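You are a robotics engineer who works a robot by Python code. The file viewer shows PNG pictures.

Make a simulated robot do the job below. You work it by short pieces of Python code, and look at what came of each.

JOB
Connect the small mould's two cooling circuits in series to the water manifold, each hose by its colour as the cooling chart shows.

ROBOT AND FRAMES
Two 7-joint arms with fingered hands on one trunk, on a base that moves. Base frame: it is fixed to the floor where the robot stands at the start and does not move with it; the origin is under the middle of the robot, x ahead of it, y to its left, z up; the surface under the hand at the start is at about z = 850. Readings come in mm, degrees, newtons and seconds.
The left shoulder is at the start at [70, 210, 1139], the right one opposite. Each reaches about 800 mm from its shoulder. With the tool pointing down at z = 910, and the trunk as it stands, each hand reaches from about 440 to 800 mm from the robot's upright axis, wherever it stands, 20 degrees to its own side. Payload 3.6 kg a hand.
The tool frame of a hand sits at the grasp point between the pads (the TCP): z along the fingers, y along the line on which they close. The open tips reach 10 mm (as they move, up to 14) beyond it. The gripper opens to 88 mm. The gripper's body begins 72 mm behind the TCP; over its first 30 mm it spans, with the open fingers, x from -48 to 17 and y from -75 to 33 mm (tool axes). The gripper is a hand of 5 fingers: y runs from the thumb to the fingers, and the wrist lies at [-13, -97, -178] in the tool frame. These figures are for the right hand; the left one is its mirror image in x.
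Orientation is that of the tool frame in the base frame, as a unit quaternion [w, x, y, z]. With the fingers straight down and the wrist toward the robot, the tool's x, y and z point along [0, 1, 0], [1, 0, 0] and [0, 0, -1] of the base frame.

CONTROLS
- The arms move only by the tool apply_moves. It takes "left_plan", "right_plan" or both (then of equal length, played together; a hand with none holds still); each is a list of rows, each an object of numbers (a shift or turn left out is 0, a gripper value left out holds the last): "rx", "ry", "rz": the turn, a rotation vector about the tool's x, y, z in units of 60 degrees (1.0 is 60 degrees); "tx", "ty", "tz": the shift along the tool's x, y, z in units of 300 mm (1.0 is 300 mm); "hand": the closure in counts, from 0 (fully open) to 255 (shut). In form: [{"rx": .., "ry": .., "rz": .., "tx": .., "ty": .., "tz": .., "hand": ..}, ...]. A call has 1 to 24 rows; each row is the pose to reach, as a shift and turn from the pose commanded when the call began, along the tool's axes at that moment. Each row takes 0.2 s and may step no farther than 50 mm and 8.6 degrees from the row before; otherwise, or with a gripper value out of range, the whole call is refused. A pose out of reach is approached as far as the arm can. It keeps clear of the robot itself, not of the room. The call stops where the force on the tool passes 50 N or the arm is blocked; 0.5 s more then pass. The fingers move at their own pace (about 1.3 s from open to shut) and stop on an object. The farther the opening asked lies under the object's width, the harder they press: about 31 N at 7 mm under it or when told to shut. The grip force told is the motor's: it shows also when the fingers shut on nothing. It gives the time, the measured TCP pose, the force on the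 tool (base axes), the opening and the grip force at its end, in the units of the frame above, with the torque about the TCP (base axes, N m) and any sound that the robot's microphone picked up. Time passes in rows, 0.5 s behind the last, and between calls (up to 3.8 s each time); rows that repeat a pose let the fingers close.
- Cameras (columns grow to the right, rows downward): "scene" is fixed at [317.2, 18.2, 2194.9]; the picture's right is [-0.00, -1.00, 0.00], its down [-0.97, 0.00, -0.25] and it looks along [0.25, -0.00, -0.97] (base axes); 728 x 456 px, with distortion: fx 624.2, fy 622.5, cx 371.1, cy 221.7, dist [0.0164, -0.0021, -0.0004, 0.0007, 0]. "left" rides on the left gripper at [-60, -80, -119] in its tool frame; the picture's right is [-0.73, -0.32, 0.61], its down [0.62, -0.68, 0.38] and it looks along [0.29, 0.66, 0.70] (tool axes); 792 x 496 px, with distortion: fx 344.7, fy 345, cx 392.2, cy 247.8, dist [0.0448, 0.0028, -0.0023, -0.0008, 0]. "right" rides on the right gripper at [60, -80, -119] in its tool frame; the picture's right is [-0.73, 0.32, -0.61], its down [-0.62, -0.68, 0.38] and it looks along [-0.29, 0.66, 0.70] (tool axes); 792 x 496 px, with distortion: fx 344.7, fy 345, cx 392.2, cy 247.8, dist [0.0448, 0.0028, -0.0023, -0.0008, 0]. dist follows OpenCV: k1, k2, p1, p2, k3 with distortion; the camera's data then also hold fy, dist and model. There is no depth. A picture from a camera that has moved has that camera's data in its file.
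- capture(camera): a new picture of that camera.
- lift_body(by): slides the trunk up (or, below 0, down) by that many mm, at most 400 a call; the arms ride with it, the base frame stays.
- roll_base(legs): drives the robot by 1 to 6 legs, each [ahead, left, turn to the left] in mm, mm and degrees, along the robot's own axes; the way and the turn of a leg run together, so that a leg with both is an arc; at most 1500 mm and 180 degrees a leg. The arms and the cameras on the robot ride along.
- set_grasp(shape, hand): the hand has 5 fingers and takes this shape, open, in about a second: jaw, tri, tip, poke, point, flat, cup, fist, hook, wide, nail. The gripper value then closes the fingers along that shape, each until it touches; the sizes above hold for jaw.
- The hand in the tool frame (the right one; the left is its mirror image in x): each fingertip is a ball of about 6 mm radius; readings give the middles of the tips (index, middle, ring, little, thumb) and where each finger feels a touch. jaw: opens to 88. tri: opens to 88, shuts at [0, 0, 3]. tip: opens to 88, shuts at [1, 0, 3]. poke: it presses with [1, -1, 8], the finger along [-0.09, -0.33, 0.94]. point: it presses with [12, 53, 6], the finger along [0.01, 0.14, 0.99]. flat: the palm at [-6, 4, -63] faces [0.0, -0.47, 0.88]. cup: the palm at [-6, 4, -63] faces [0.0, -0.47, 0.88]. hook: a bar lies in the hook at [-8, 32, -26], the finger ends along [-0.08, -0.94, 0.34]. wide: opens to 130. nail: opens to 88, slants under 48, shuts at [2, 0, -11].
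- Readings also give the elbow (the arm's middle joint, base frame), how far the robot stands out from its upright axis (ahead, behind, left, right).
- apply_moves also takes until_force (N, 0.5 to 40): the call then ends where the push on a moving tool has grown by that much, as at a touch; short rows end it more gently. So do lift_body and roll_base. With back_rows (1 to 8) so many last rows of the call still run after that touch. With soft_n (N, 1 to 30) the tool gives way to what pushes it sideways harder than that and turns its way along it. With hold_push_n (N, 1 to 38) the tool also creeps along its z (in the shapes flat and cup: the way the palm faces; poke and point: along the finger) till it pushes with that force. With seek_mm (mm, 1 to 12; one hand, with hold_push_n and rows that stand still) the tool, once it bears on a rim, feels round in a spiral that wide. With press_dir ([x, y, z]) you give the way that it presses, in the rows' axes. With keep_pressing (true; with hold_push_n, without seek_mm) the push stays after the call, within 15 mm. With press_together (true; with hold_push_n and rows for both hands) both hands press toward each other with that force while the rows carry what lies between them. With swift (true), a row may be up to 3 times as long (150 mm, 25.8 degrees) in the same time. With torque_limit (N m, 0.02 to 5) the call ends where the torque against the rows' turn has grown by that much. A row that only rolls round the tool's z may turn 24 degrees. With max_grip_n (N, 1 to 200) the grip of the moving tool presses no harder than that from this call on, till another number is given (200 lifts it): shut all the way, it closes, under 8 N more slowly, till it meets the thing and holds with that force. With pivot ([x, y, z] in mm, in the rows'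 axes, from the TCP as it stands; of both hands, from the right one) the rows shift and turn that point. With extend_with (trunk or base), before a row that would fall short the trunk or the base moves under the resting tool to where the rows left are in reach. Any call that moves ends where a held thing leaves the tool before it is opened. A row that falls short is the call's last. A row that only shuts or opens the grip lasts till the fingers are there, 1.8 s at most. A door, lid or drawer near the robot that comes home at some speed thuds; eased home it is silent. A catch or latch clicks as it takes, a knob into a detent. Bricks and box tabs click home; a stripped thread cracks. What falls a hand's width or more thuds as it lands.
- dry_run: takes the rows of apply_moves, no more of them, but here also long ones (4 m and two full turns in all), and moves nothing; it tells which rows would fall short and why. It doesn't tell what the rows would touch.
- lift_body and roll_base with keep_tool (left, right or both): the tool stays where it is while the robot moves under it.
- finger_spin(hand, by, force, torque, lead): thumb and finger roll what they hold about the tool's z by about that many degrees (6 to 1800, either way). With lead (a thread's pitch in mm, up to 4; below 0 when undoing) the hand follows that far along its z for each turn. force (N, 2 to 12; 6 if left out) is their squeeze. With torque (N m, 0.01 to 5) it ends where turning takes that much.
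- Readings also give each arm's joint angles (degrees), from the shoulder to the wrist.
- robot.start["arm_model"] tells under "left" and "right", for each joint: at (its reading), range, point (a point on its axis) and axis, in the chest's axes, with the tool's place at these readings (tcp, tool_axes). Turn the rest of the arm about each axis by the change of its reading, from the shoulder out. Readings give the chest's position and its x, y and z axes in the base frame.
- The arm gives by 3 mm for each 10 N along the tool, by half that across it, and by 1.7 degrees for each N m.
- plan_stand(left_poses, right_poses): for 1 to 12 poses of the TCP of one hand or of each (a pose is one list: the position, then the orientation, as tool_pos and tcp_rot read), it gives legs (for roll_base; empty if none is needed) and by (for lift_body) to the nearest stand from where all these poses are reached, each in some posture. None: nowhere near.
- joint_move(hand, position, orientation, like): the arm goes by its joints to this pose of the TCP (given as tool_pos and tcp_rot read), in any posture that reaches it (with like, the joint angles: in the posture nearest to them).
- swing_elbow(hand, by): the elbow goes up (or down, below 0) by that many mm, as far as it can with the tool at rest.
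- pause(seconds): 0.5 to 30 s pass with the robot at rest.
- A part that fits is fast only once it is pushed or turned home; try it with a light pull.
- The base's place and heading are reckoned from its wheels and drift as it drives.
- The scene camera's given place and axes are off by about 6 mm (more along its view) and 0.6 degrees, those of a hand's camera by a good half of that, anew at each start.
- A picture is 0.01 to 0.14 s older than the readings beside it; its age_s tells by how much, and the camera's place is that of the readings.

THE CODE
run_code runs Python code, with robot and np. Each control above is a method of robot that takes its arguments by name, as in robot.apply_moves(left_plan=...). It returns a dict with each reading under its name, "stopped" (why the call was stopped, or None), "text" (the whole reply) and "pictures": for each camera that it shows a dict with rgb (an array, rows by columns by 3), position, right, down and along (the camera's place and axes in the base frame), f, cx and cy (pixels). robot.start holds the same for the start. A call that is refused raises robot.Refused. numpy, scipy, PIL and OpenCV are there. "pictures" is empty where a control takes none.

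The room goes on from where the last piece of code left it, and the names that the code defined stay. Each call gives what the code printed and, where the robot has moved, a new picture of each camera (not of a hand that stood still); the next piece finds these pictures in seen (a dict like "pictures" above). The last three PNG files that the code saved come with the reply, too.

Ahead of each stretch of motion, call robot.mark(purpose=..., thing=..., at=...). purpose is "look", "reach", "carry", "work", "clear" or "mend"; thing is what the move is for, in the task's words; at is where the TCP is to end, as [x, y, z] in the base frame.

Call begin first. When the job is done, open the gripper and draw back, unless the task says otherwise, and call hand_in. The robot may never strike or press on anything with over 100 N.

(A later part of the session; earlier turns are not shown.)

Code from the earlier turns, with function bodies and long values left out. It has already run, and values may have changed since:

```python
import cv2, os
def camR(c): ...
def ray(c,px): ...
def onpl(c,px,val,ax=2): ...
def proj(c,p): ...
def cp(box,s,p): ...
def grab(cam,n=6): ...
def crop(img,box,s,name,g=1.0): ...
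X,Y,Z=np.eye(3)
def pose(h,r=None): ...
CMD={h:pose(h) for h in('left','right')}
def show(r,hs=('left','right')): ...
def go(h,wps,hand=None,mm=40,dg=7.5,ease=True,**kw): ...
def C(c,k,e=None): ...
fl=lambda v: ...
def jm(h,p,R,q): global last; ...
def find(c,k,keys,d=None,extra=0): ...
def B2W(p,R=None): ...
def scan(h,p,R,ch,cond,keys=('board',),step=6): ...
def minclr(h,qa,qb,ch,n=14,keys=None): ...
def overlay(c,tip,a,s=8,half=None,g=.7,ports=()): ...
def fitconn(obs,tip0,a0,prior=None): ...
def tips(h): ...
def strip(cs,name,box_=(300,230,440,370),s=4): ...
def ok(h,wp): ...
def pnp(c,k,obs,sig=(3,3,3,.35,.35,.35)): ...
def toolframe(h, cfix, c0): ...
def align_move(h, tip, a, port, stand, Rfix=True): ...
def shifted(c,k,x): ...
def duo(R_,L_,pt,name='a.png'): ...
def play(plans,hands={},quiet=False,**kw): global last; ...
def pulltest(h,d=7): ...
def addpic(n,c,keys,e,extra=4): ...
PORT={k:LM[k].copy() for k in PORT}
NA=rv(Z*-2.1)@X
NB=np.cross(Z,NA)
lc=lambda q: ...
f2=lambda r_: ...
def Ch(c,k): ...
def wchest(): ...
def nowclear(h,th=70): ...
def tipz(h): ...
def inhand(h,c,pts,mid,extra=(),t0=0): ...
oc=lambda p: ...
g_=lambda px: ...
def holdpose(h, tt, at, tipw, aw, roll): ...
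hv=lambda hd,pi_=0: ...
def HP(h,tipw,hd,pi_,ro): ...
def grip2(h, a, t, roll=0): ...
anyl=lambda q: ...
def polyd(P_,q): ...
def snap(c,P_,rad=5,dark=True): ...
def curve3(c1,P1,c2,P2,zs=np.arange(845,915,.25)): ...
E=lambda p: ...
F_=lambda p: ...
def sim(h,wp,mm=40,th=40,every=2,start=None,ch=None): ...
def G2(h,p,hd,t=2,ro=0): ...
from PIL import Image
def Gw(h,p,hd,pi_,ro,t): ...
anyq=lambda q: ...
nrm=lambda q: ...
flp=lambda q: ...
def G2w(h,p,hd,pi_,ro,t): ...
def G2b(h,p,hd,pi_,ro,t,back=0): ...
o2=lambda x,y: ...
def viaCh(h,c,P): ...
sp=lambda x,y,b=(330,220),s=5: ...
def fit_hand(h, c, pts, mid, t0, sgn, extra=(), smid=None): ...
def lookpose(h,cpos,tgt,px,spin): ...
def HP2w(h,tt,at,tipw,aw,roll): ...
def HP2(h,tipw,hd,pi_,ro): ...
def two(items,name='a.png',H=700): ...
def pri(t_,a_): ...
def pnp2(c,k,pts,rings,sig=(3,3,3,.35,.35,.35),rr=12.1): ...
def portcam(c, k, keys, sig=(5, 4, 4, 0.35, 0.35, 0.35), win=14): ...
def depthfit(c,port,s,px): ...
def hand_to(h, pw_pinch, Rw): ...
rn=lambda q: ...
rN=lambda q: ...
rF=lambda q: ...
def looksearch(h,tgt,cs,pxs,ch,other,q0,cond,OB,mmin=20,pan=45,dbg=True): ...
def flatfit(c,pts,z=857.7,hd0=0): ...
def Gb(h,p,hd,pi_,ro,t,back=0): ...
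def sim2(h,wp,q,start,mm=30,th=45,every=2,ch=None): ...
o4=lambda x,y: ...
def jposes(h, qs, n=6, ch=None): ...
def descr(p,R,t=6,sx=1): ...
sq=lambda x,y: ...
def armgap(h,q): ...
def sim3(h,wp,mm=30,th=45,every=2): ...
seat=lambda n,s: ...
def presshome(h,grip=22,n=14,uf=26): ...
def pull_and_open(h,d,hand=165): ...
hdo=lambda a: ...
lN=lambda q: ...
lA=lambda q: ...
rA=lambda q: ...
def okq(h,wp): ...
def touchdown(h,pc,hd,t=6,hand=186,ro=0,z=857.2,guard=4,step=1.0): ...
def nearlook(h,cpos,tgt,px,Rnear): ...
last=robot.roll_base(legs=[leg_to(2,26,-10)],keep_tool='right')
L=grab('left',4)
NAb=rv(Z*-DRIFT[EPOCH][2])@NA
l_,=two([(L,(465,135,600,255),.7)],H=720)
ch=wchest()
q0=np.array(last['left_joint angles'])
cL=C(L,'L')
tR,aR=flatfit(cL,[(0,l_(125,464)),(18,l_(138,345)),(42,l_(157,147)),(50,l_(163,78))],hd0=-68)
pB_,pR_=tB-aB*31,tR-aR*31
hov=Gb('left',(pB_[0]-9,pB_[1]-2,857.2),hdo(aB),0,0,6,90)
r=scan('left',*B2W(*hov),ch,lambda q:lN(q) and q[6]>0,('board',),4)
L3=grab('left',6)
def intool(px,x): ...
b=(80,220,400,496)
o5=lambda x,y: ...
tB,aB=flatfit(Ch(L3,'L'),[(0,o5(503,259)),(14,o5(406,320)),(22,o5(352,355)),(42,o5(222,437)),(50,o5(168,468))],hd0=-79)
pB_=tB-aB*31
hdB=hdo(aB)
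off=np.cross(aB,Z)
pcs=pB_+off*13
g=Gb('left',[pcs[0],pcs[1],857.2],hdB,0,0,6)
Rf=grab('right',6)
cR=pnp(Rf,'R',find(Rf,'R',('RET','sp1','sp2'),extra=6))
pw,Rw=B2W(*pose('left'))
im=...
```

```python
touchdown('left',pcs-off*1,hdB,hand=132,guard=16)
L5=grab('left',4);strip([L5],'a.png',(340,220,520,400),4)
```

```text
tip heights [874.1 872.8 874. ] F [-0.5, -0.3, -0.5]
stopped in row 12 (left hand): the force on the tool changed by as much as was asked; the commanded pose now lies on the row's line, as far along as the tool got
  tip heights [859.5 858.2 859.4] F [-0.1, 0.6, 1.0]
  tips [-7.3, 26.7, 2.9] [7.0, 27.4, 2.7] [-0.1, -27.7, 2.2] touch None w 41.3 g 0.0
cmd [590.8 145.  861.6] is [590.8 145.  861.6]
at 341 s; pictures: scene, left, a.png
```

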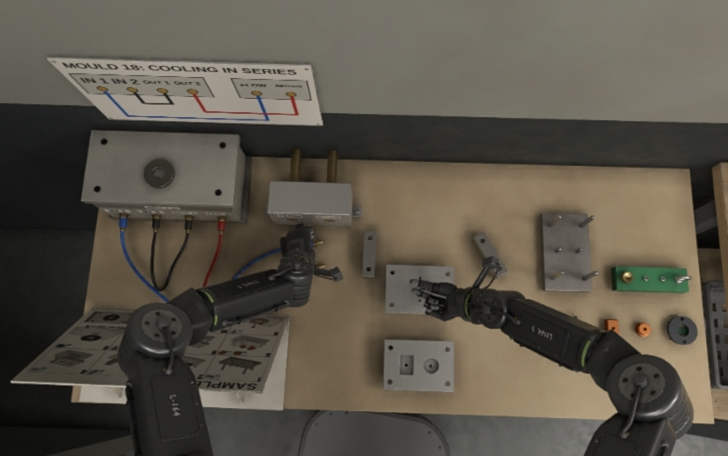

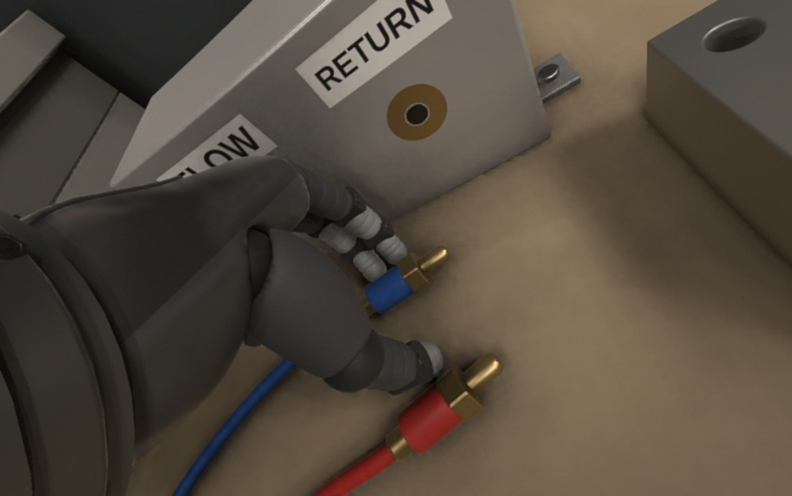

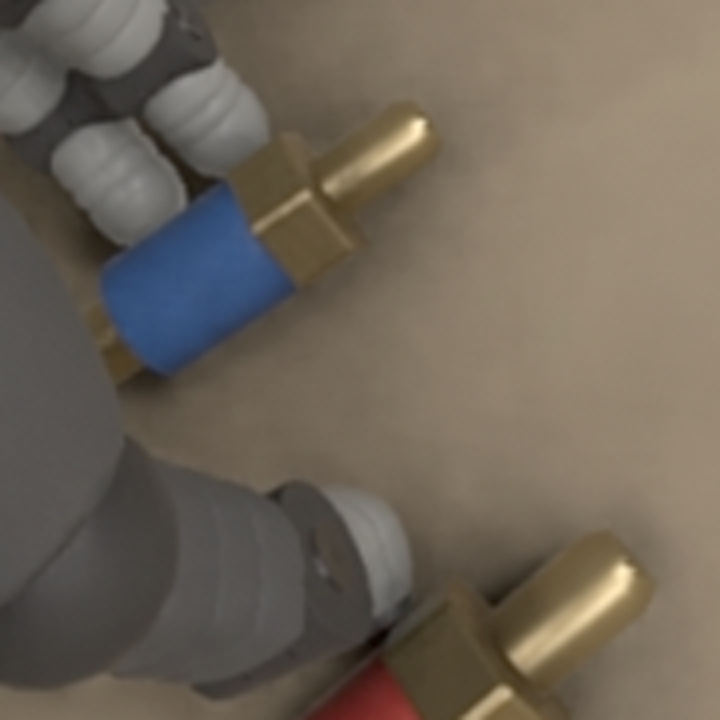

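```python
p,R=CMD['left'];p1=p-aB*1.5-Z*1.1
play({'left':[(p1,R)]*3},quiet=True);print(last['left_mean force']);tips('left');tipz('left')
```

```text
[0.52, -0.54, 0.99]
  tips [-7.3, 26.7, 2.9] [7.0, 27.4, 2.7] [-0.1, -27.7, 2.2] touch [None, [11.6, 26.8, 9.8], None, None, None] w 41.2 g 0.2
  tip heights [859.  857.7 858.7] F [1.0, -0.5, 1.6]
at 342 s; pictures: scene
```

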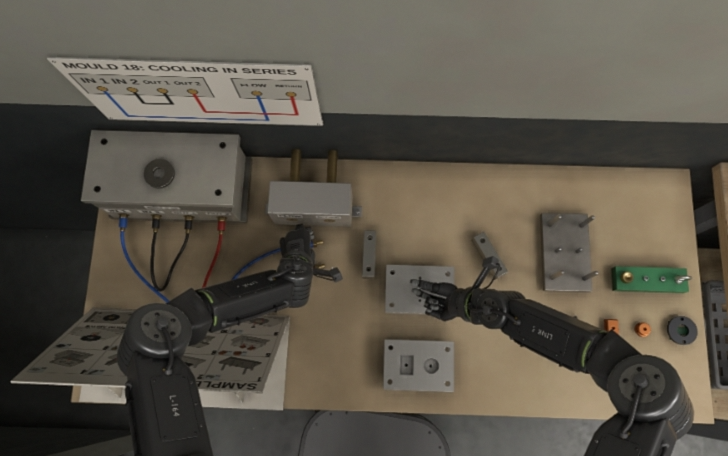

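```python
p,R=CMD['left'];p=p+Z*.2
play({'left':[(p,R)]*7},{'left':[155,180,200,255,255,255,255]},quiet=True,max_grip_n=12);tips('left');tipz('left')
La=grab('left',3);strip([La],'a.png',(340,230,480,370),5)
```

```text
tips [-7.0, 14.1, 3.4] [7.5, 14.0, 2.4] [0.4, -11.3, 0.9] touch [[-6.8, 10.0, 2.3], [7.0, 11.6, 0.4], None, None, [0.2, -7.0, 3.5]] w 17.9 g 11.9
  tip heights [857.9 857.3 859.5] F [-1.2, -0.7, 1.6]
at 345 s; pictures: scene, left, a.png
```

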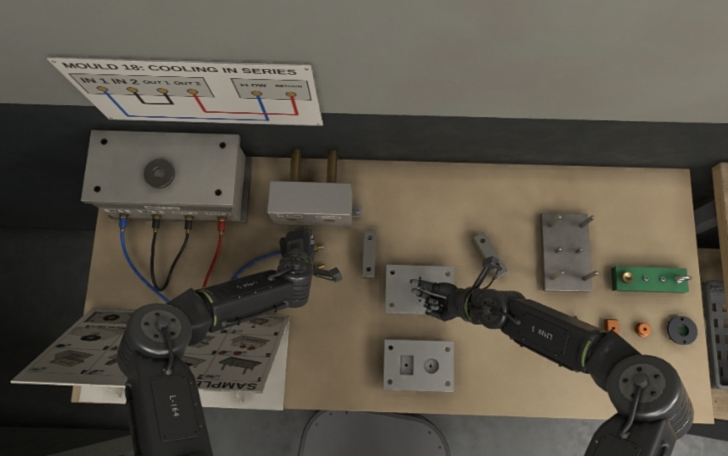

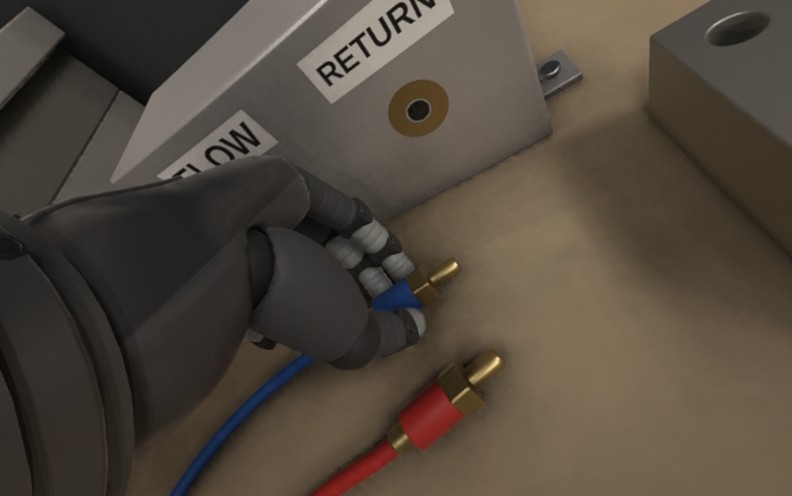

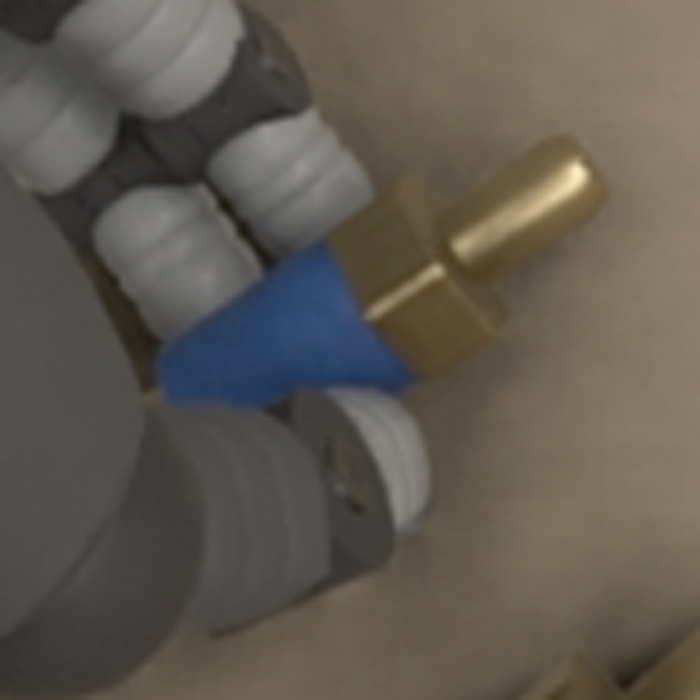

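```python
p,R=CMD['left']
at_=np.array([-np.cos(np.radians(5)),0.0,np.sin(np.radians(5))]);tt_=np.array([0,1,2.6])+at_*30
robot.mark(purpose='carry',thing='blue hose, free coupling to FLOW',at=fl(HP('left',PORT['FLOW']-NA*42,-2.1,0,28)[0]))
go('left',[(p+[-3,0,15],R)],mm=4,quiet=True);tips('left')
Lb=grab('left',3);strip([La,Lb],'a.png',(340,230,480,370),5)
wp=[Gb('left',(580,160,900),-62,0,6,6),HP('left',PORT['FLOW']-NA*42,-2.1,0,28)];fin=HP('left',PORT['FLOW']+NA*14,-2.1,0,28)
sim3('left',wp+[fin],mm=20,th=40);print(okq('left',wp+[fin]))
```

```text
tips [-7.0, 14.1, 3.4] [7.5, 14.0, 2.4] [-0.3, -9.8, 1.7] touch [[-6.8, 9.8, 3.1], [7.1, 10.2, 1.3], None, None, [-0.6, -5.6, 3.8]] w 15.8 g 11.8
[586. 148. 881.] [  68.   39. -114.   85.   25.  -50.  113.] 0 {'mani': (20, 'hand')} (161, 'cam', 'hand')
[582. 155. 903.] [  70.   40. -111.   87.   36.  -59.  116.] 0 {'mani': (28, 'hand')} (169, 'cam', 'hand')
[580. 161. 903.] [  69.   40. -107.   85.   43.  -62.  123.] 0 {'mani': (36, 'hand')} (189, 'cam', 'hand')
[579. 168. 902.] [  67.   41. -104.   83.   50.  -65.  129.] 0 {} (213, 'cam', 'hand')
[578. 174. 902.] [  66.   41. -100.   81.   57.  -66.  136.] 0 {} (230, 'wrist', 'hand')
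[576. 180. 902.] [ 65.  42. -97.  78.  63. -68. 143.] 0 {} (244, 'wrist', 'hand')
[603. 181. 902.] [ 65.  38. -95.  69.  67. -67. 140.] 0 {'mani': (34, 'hand')} (255, 'wrist', 'hand')
[632. 180. 902.] [ 65.  33. -94.  58.  70. -67. 133.] 0 {'mani': (5, 'hand')} (263, 'wrist', 'hand')
(True, 'every row is in reach')
at 346 s; pictures: scene, left, a.png
```

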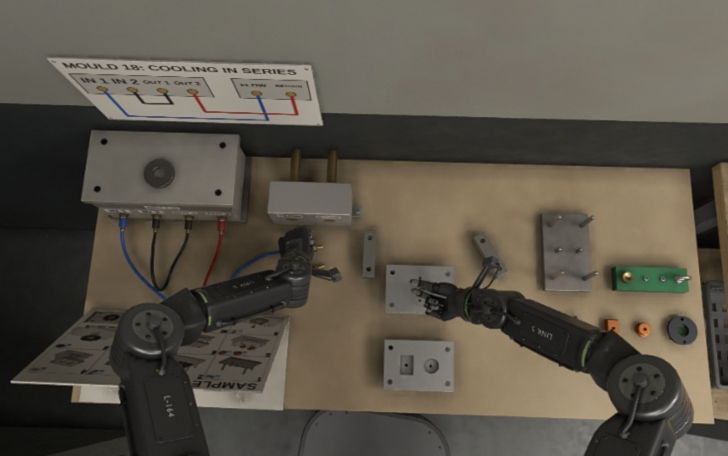

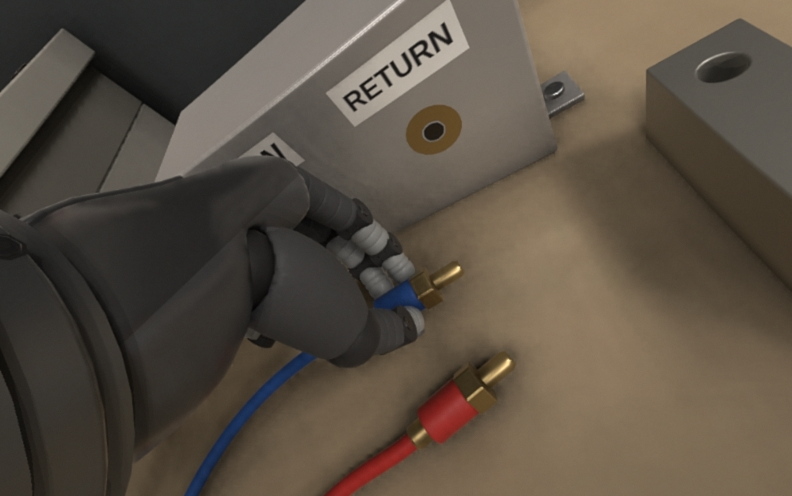

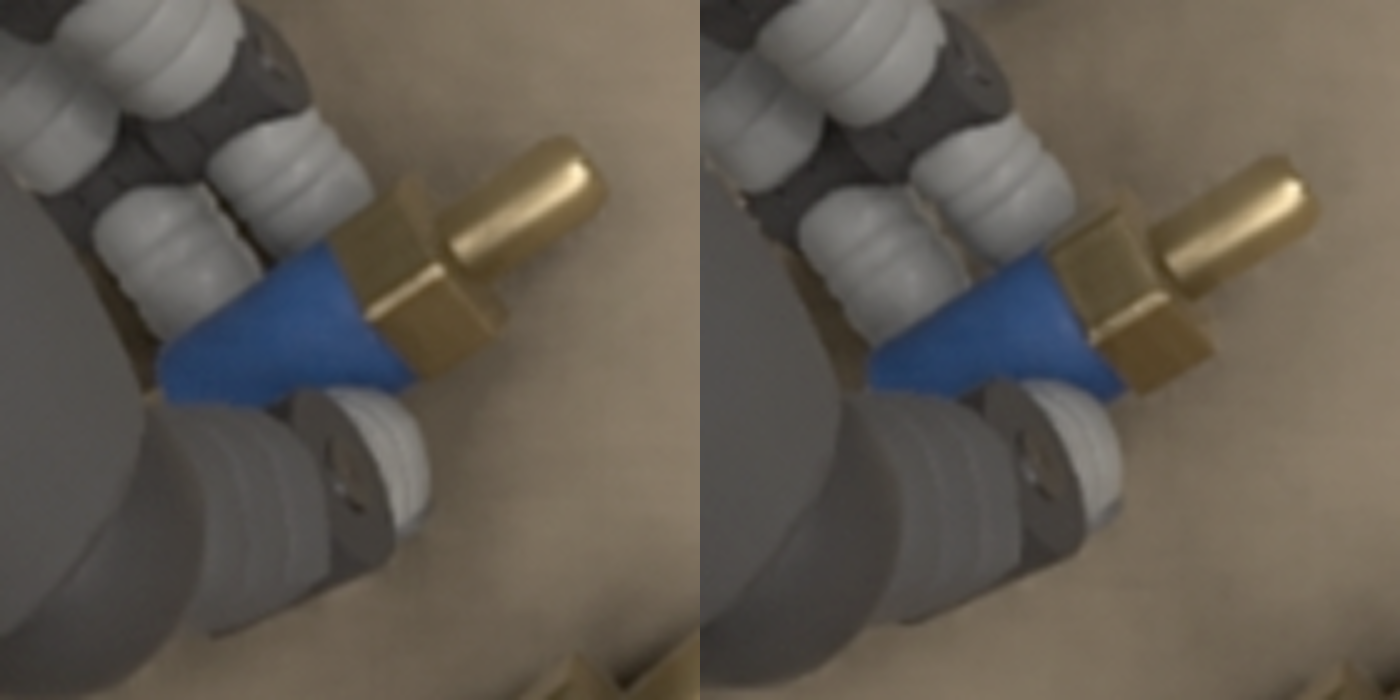

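```python
go('left',wp,mm=15,dg=6.5,quiet=True);show(last,['left']);tips('left')
L=grab('left',8);Rf=grab('right',10)
strip([Lb,L],'a.png',(340,230,480,370),5)
crop(Rf['rgb'],(100,270,360,470),4,'r.png',.7)
```

```text
t 349.4 stopped: None base [4.2, 24.6, -10.8] chest [6.7, 26.7, 1352.8]
  left [575.1, 182.8, 902.9] F [0.5, -0.3, 0.1] T [0.02, 0.0, 0.0] w 15.7 g 12.1 q [62.9, 42.5, -94.6, 77.8, 64.2, -68.1, 144.7] el [360.6, 360.8, 1237.2]
  | left_touch: [[-6.0, 9.3, 2.5], [7.5, 10.1, 2.1], -, -, [-0.3, -6.4, 1.6]]
  | left joints allow a turn about the tool's z of: [180.0, -60.0]
  tips [-7.0, 14.1, 3.4] [7.5, 14.0, 2.4] [-0.3, -9.8, 1.7] touch [[-6.0, 9.3, 2.5], [7.5, 10.1, 2.1], None, None, [-0.3, -6.4, 1.6]] w 15.7 g 12.1
at 349 s; pictures: scene, left, a.png, r.png
```

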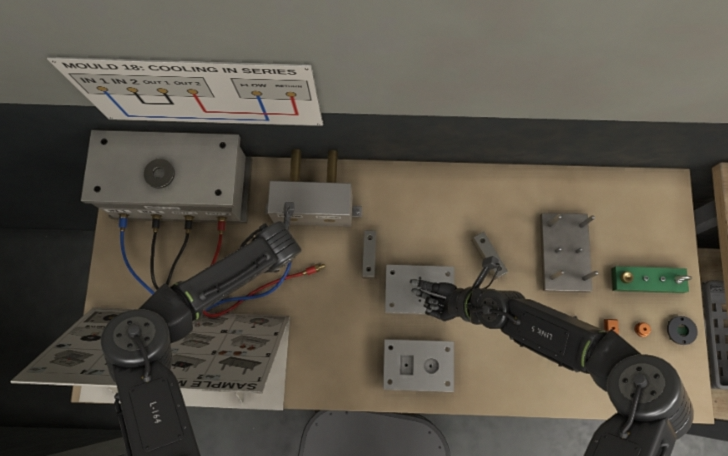

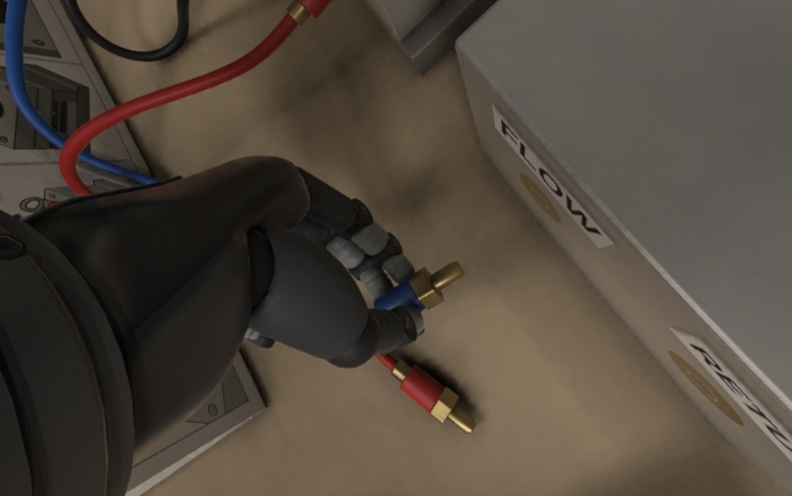

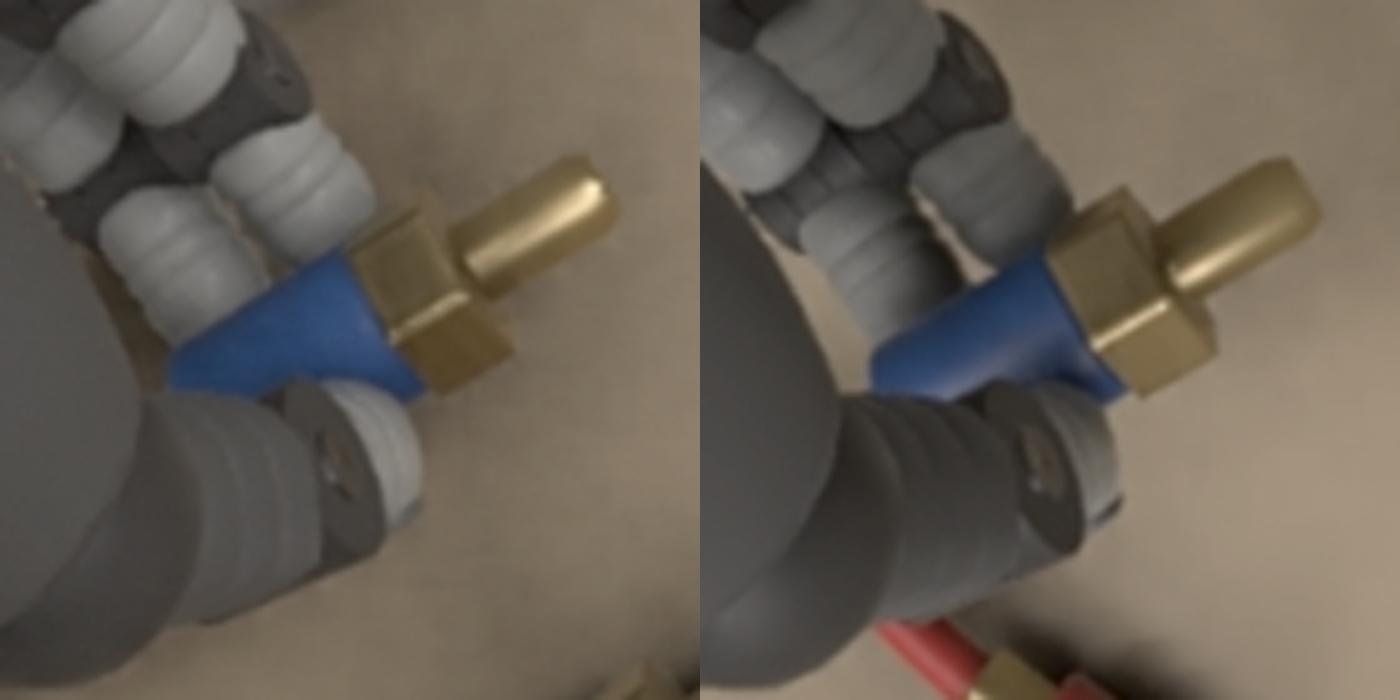

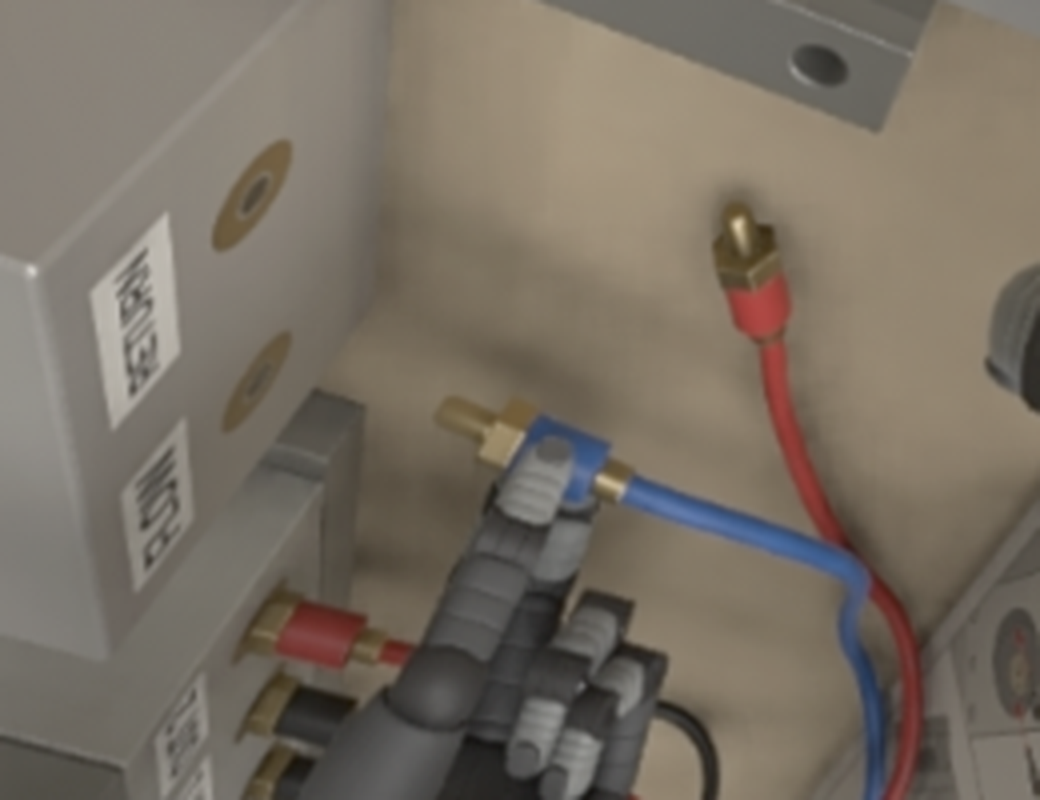

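```python
r_,l_=two([(Rf,(145,300,270,410),.65),(L,(375,245,475,335),.5)],H=660)
k1,k2=two([(L,(505,160,580,235),.5),(L,(655,335,760,440),.5)],H=525,name='b.png')
```

```text
at 349 s; pictures: a.png, b.png
```

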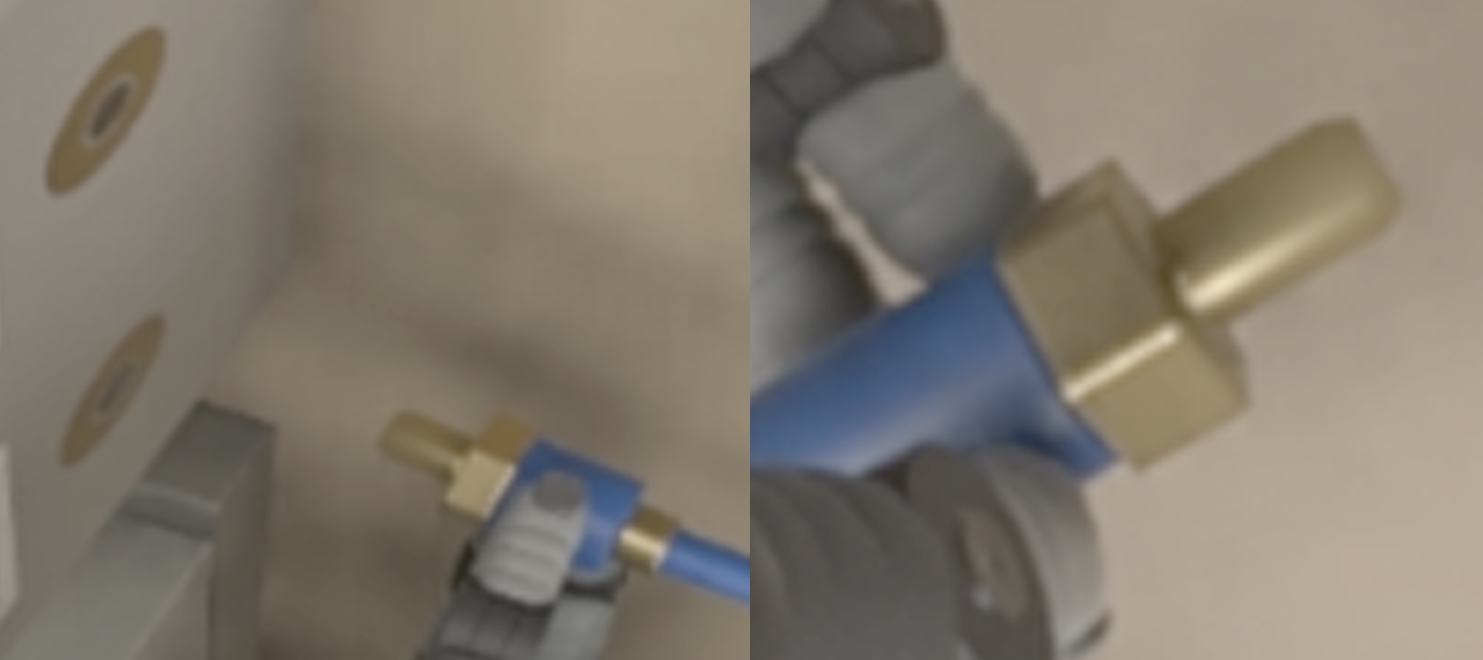

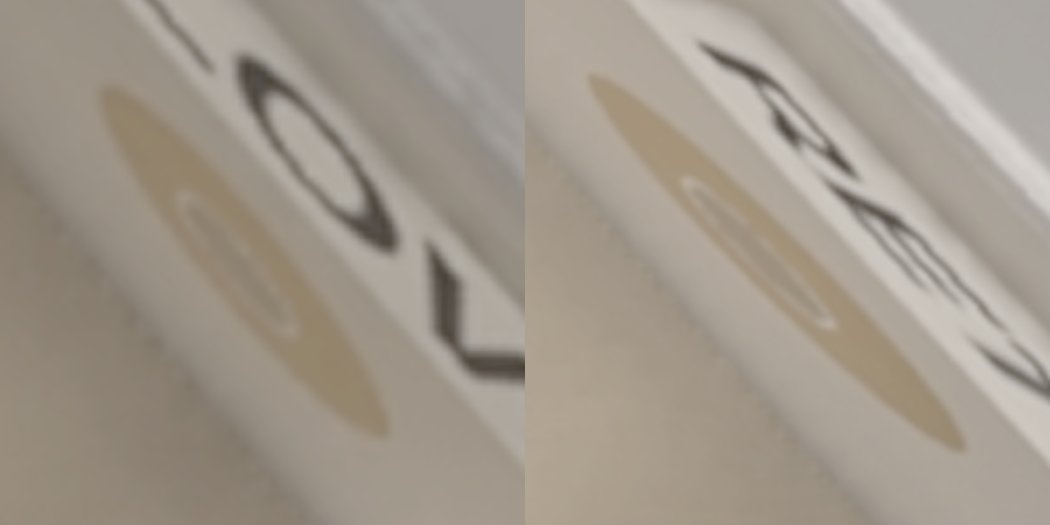

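```python
oR=find(Rf,'R',('sp1','sp2'),extra=6)
cR=pnp2(Rf,'R',[('FLOW',r_(114,390)),('FLOW',r_(114,390)),('RET',r_(108,110))]+[(o[0],o[3]) for o in oR],[],sig=(4,4,4,.35,.35,.35))
cL=pnp2(L,'L',[('FLOW',k1(240,263)),('FLOW',k1(240,263)),('RET',k2(762,253))],[('FLOW',[k1(101,88),k1(386,438)]),('RET',[k2(588,75),k2(964,451)])],sig=(4,4,3,.35,.35,.35),rr=12.25)
HT={'left':toolframe('left',cL,Ch(L,'L'))};m=HT['left'][0]+HT['left'][1]@np.array([0,1.8,3.2])
obs=[(cL,0,l_(1379,158),.3),(cL,14,l_(1187,283),.6),(cL,22,l_(1062,362),.6),(cR,0,r_(383,429),.4),(cR,7,r_(427,444),.4),(cR,42,r_(624,527),.3),(cR,50,r_(669,547),.3)]
tip,a=fitconn(obs,PORT['FLOW']-NA*42,NA,lambda t_,a_:((m-t_)-a_*((m-t_)@a_))/3);d=tip-PORT['FLOW'];print('along',d@NA,'left',d@NB,'up',d[2])
print('in tool',HT['left'][1].T@(tip-HT['left'][0]),(HT['left'][1].T@a).round(3).tolist())
Image.fromarray(np.hstack([overlay(cR,tip,a,g=.6),overlay(cL,tip,a,g=.45)])).save('b.png')
tg=align_move('left',tip,a,PORT['FLOW'],3.5)
if np.linalg.norm(d+NA*42)<10 and a@NA>.985 and okq('left',[tg,(tg[0]+NAb*22,tg[1])])[0]:
    go('left',[tg],mm=10,dg=3,quiet=True);show(last,['left']);tips('left');nowclear('left',40)
    Rf=grab('right',10);L=grab('left',6)
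    r_,l_=two([(Rf,(145,335,230,410),.65),(L,(375,215,505,335),.5)],H=660)
```

```text
R shift [-0.32, -0.68, -0.16, 0.07, -0.02, -0.31] res [ 0.1 -0.   0.1 -0.  -0.9  0.   0.7  0.1 -0.2 -0.1]
L shift [1.82, 0.1, -0.4, -0.06, -0.02, -0.17] res [-0.1 -0.1 -0.1 -0.1 -0.8 -0.4  1.2  0.7  3.1 -0.3]
tip [605.4 182.1 893.5] heading -3.9 pitch -3.0 res [ 0.4 -0.1 -0.9  0.6  2.7 -1.3  1.8  0.7  0.2  1.3  0.5  0.8  0.1 -0.1  0.1  0.9  1.3]
along -40.90645593951174 left -3.9959693383677406 up -5.440393603290772
in tool [-31.5   1.2  12.4] [-0.99, -0.003, 0.144]
t 350.8 stopped: None base [4.2, 24.7, -10.8] chest [7.5, 26.4, 1352.7]
  left [612.5, 182.3, 905.8] F [-0.4, 0.0, -1.2] T [0.0, 0.01, 0.0] w 15.1 g 12.1 q [64.6, 39.1, -95.0, 70.0, 65.0, -65.7, 143.0] el [369.9, 347.0, 1238.8]
  | left_touch: [[-6.9, 9.4, 2.7], [8.4, 10.1, 1.3], -, -, [-0.4, -6.0, 2.4]]
  | left joints allow a turn about the tool's z of: [170.0, -50.0]
  tips [-7.0, 14.1, 3.4] [8.0, 13.9, 2.9] [-0.3, -9.8, 1.7] touch [[-6.9, 9.4, 2.7], [8.4, 10.1, 1.3], None, None, [-0.4, -6.0, 2.4]] w 15.1 g 12.1
  clearance {'mani': (29, 'hand')}
at 351 s; pictures: scene, left, b.png, a.png
```

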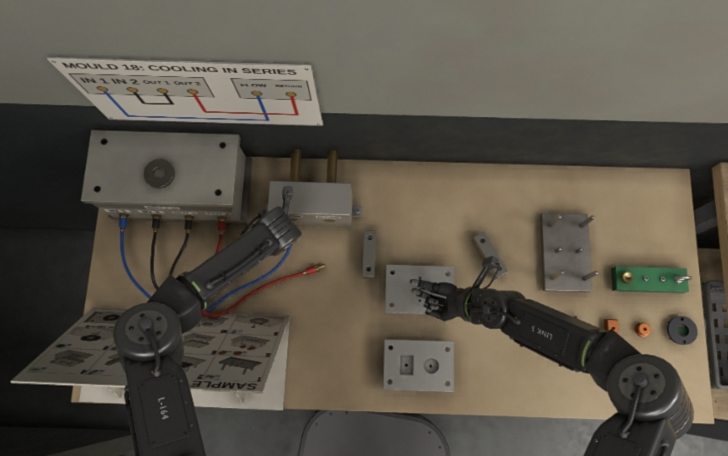

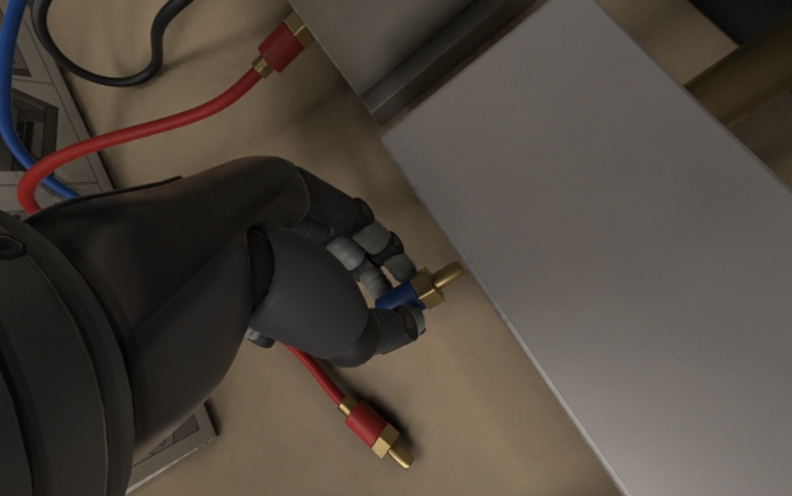

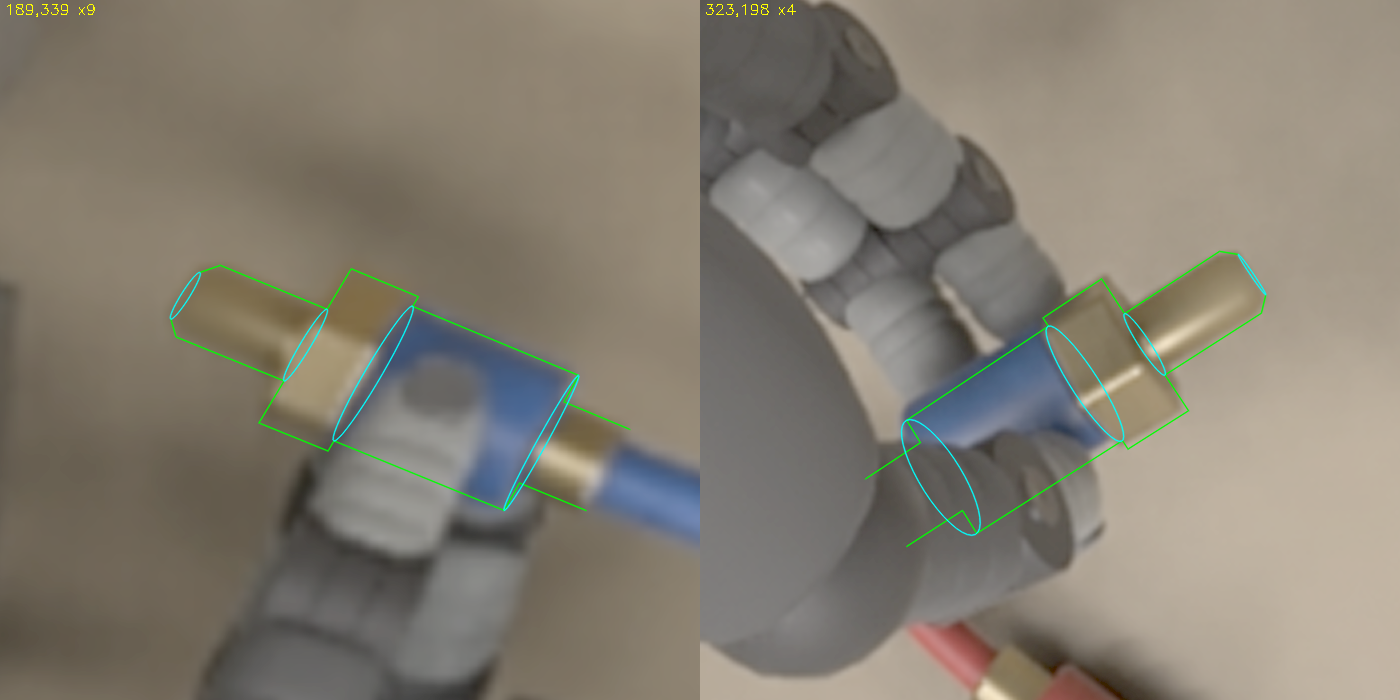

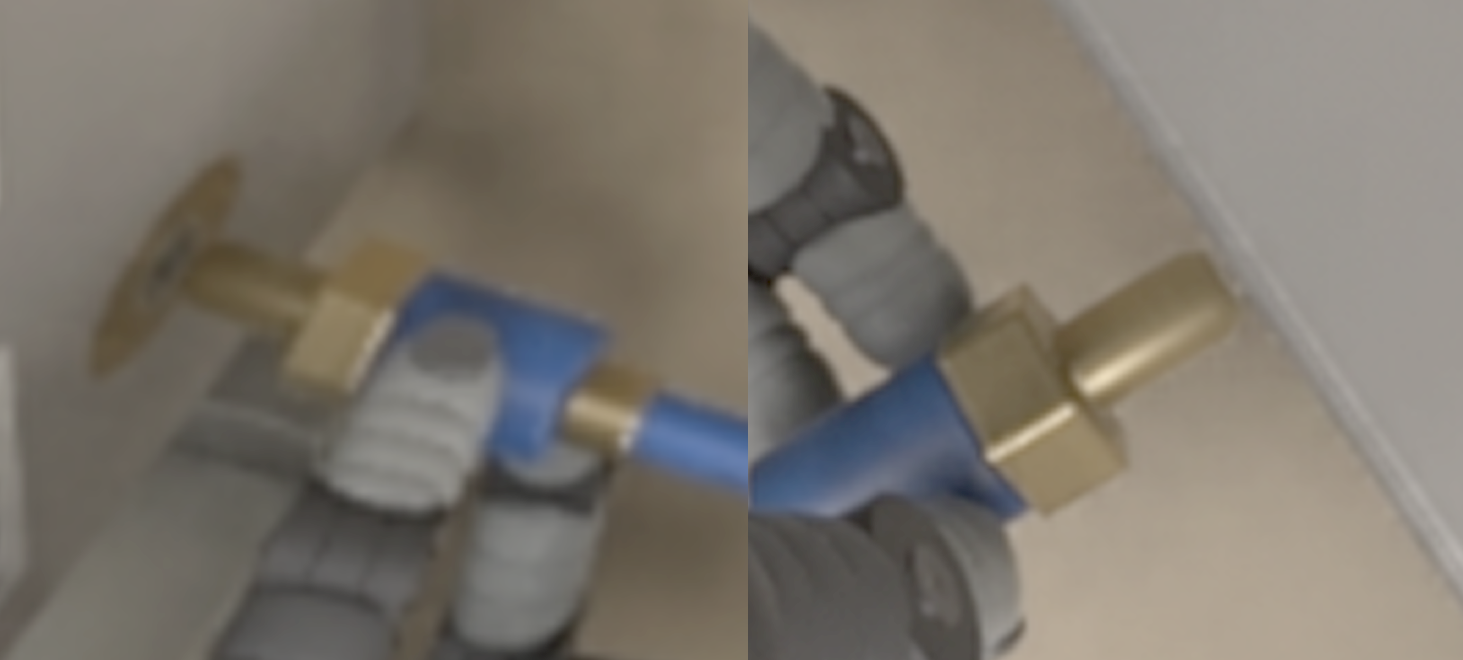

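```python
def carry_cam(c_new,k,cfix,c_old):
    # apply the same correction that tied the earlier picture to the ports
    c0=C(c_old,k);c1=dict(C(c_new,k));D=camR(cfix)@camR(c0).T;c1['position']=c1['position']+cfix['position']-c0['position'];c1['right'],c1['down'],c1['along']=(D@camR(c1)).T;return c1
c1=shifted(L,'L',[1.82,.1,-.4,-.06,-.02,-.17])
cR2=pnp2(Rf,'R',[('FLOW',r_(168,263)),('FLOW',r_(168,263))]+[(o[0],o[3]) for o in find(Rf,'R',('RET','sp1','sp2'),extra=6)],[],sig=(4,4,4,.35,.35,.35))
obs=[(c1,0,l_(1225,277),.5),(c1,14,l_(1082,372),.8),(c1,22,l_(985,432),.8),(cR2,0,r_(188,268),.6),(cR2,7,r_(252,288),.4),(cR2,42,r_(571,398),.3),(cR2,50,r_(645,419),.3)]
tip,a=fitconn(obs,PORT['FLOW']-NA*3,NA);d=tip-PORT['FLOW'];print('along',d@NA,'left',d@NB,'up',d[2],'cmd-is',CMD['left'][0]-pose('left')[0])
```

```text
R shift [-0.01, -0.72, -0.99, 0.19, -0.0, -0.28] res [-0.1  0.1 -0.1  0.1  0.  -0.3  0.2  0.1 -0.1 -0.1]
tip [644.2 183.8 899. ] heading -3.7 pitch 0.2 res [-1.8  2.  -2.8  0.5  0.3 -1.6 -0.  -0.3  0.2 -0.1 -1.3 -1.9 -2.8 -0.9]
along -2.2047478798212863 left -0.8669277476091886 up 0.041333461910085134 cmd-is [ 0.5  1.3 -0.4]
at 351 s; pictures: none, as the robot has not moved
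```

```python
p,R=CMD['left'];p=p+NB*.6;pA=pose('left')[0]
robot.mark(purpose='work',thing='blue hose coupling into FLOW',at=fl(p+NAb*16))
play({'left':[(p+NAb*1.5*k,R) for k in range(1,11)]},quiet=True,until_force=6);show(last,['left']);tips('left');print('advanced',(pose('left')[0]-pA)@NAb)
Rf=grab('right',8);r_,=two([(Rf,(145,335,230,410),.65)],H=660)
```

```text
t 353.3 stopped: stopped in row 10 (left hand): the force on the tool changed by as much as was asked; the commanded pose now lies on the row's line, as far along as the tool got base [4.3, 24.6, -10.8] chest [7.5, 26.7, 1352.7]
  left [623.9, 182.7, 905.0] F [0.0, 0.5, 0.6] T [0.01, -0.05, -0.01] w 15.0 g 12.0 q [64.5, 37.4, -94.2, 66.2, 65.8, -65.4, 140.6] el [372.5, 336.3, 1238.8]
  | left_touch: [[-6.8, 9.9, 3.2], [8.1, 10.4, 1.8], -, -, [-0.4, -6.3, 2.5]]
  | left joints allow a turn about the tool's z of: [160.0, -40.0]
  | stopped in row 10 (left hand): the force on the tool changed by as much as was asked; the commanded pose now lies on the row's line, as far along as the tool got
  tips [-8.5, 14.0, 3.3] [8.0, 13.9, 2.9] [-0.3, -9.8, 1.7] touch [[-6.8, 9.9, 3.2], [8.1, 10.4, 1.8], None, None, [-0.4, -6.3, 2.5]] w 15.0 g 12.0
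advanced 11.369659523578118
at 353 s; pictures: scene, left, a.png
```

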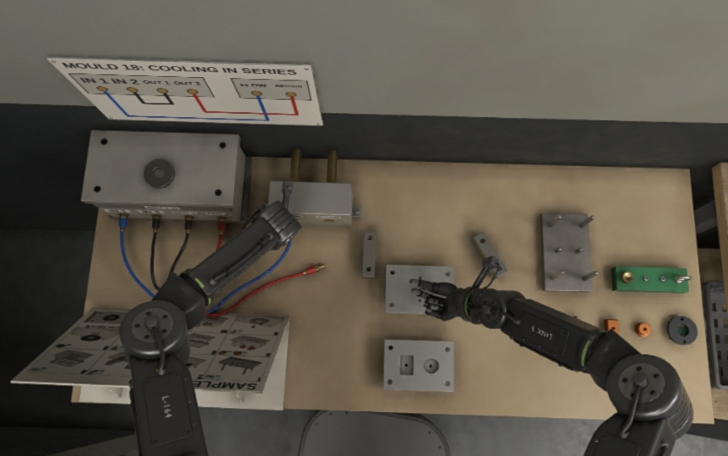

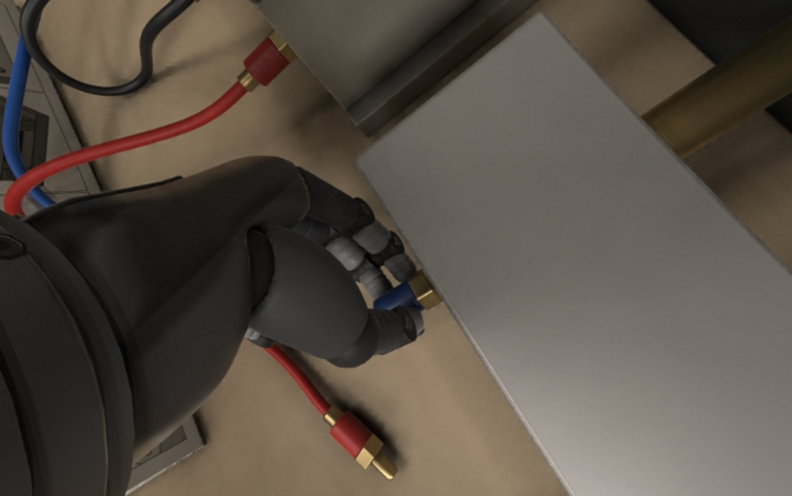

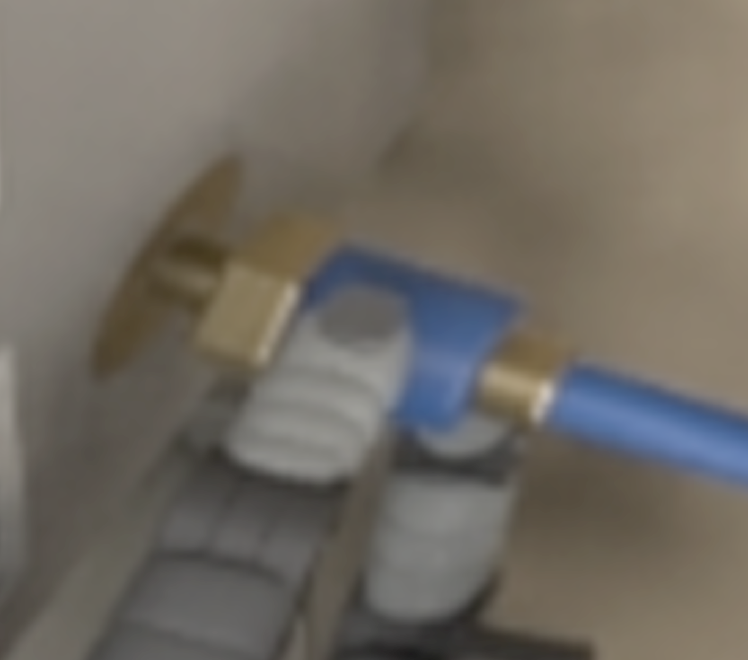

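```python
R=CMD['left'][1];p=CMD['left'][0]
play({'left':[(p,R)]*2},{'left':186},quiet=True);tips('left');print(pose('left')[0])
p2=p-NAb*10+R[:,2]*1.5
play({'left':[(p-NAb*5,R),(p2,R)]},quiet=True);print(pose('left')[0])
Rf=grab('right',8);L=grab('left',4);r_,l_=two([(Rf,(145,335,230,410),.65),(L,(345,225,475,345),.5)],H=660)
```

```text
tips [-7.3, 17.4, 2.5] [7.7, 17.4, 3.5] [0.6, -18.2, 2.9] touch None w 21.9 g 0.1
[623.6 182.9 905. ]
[612.6 181.4 903.5]
at 356 s; pictures: scene, left, a.png
```

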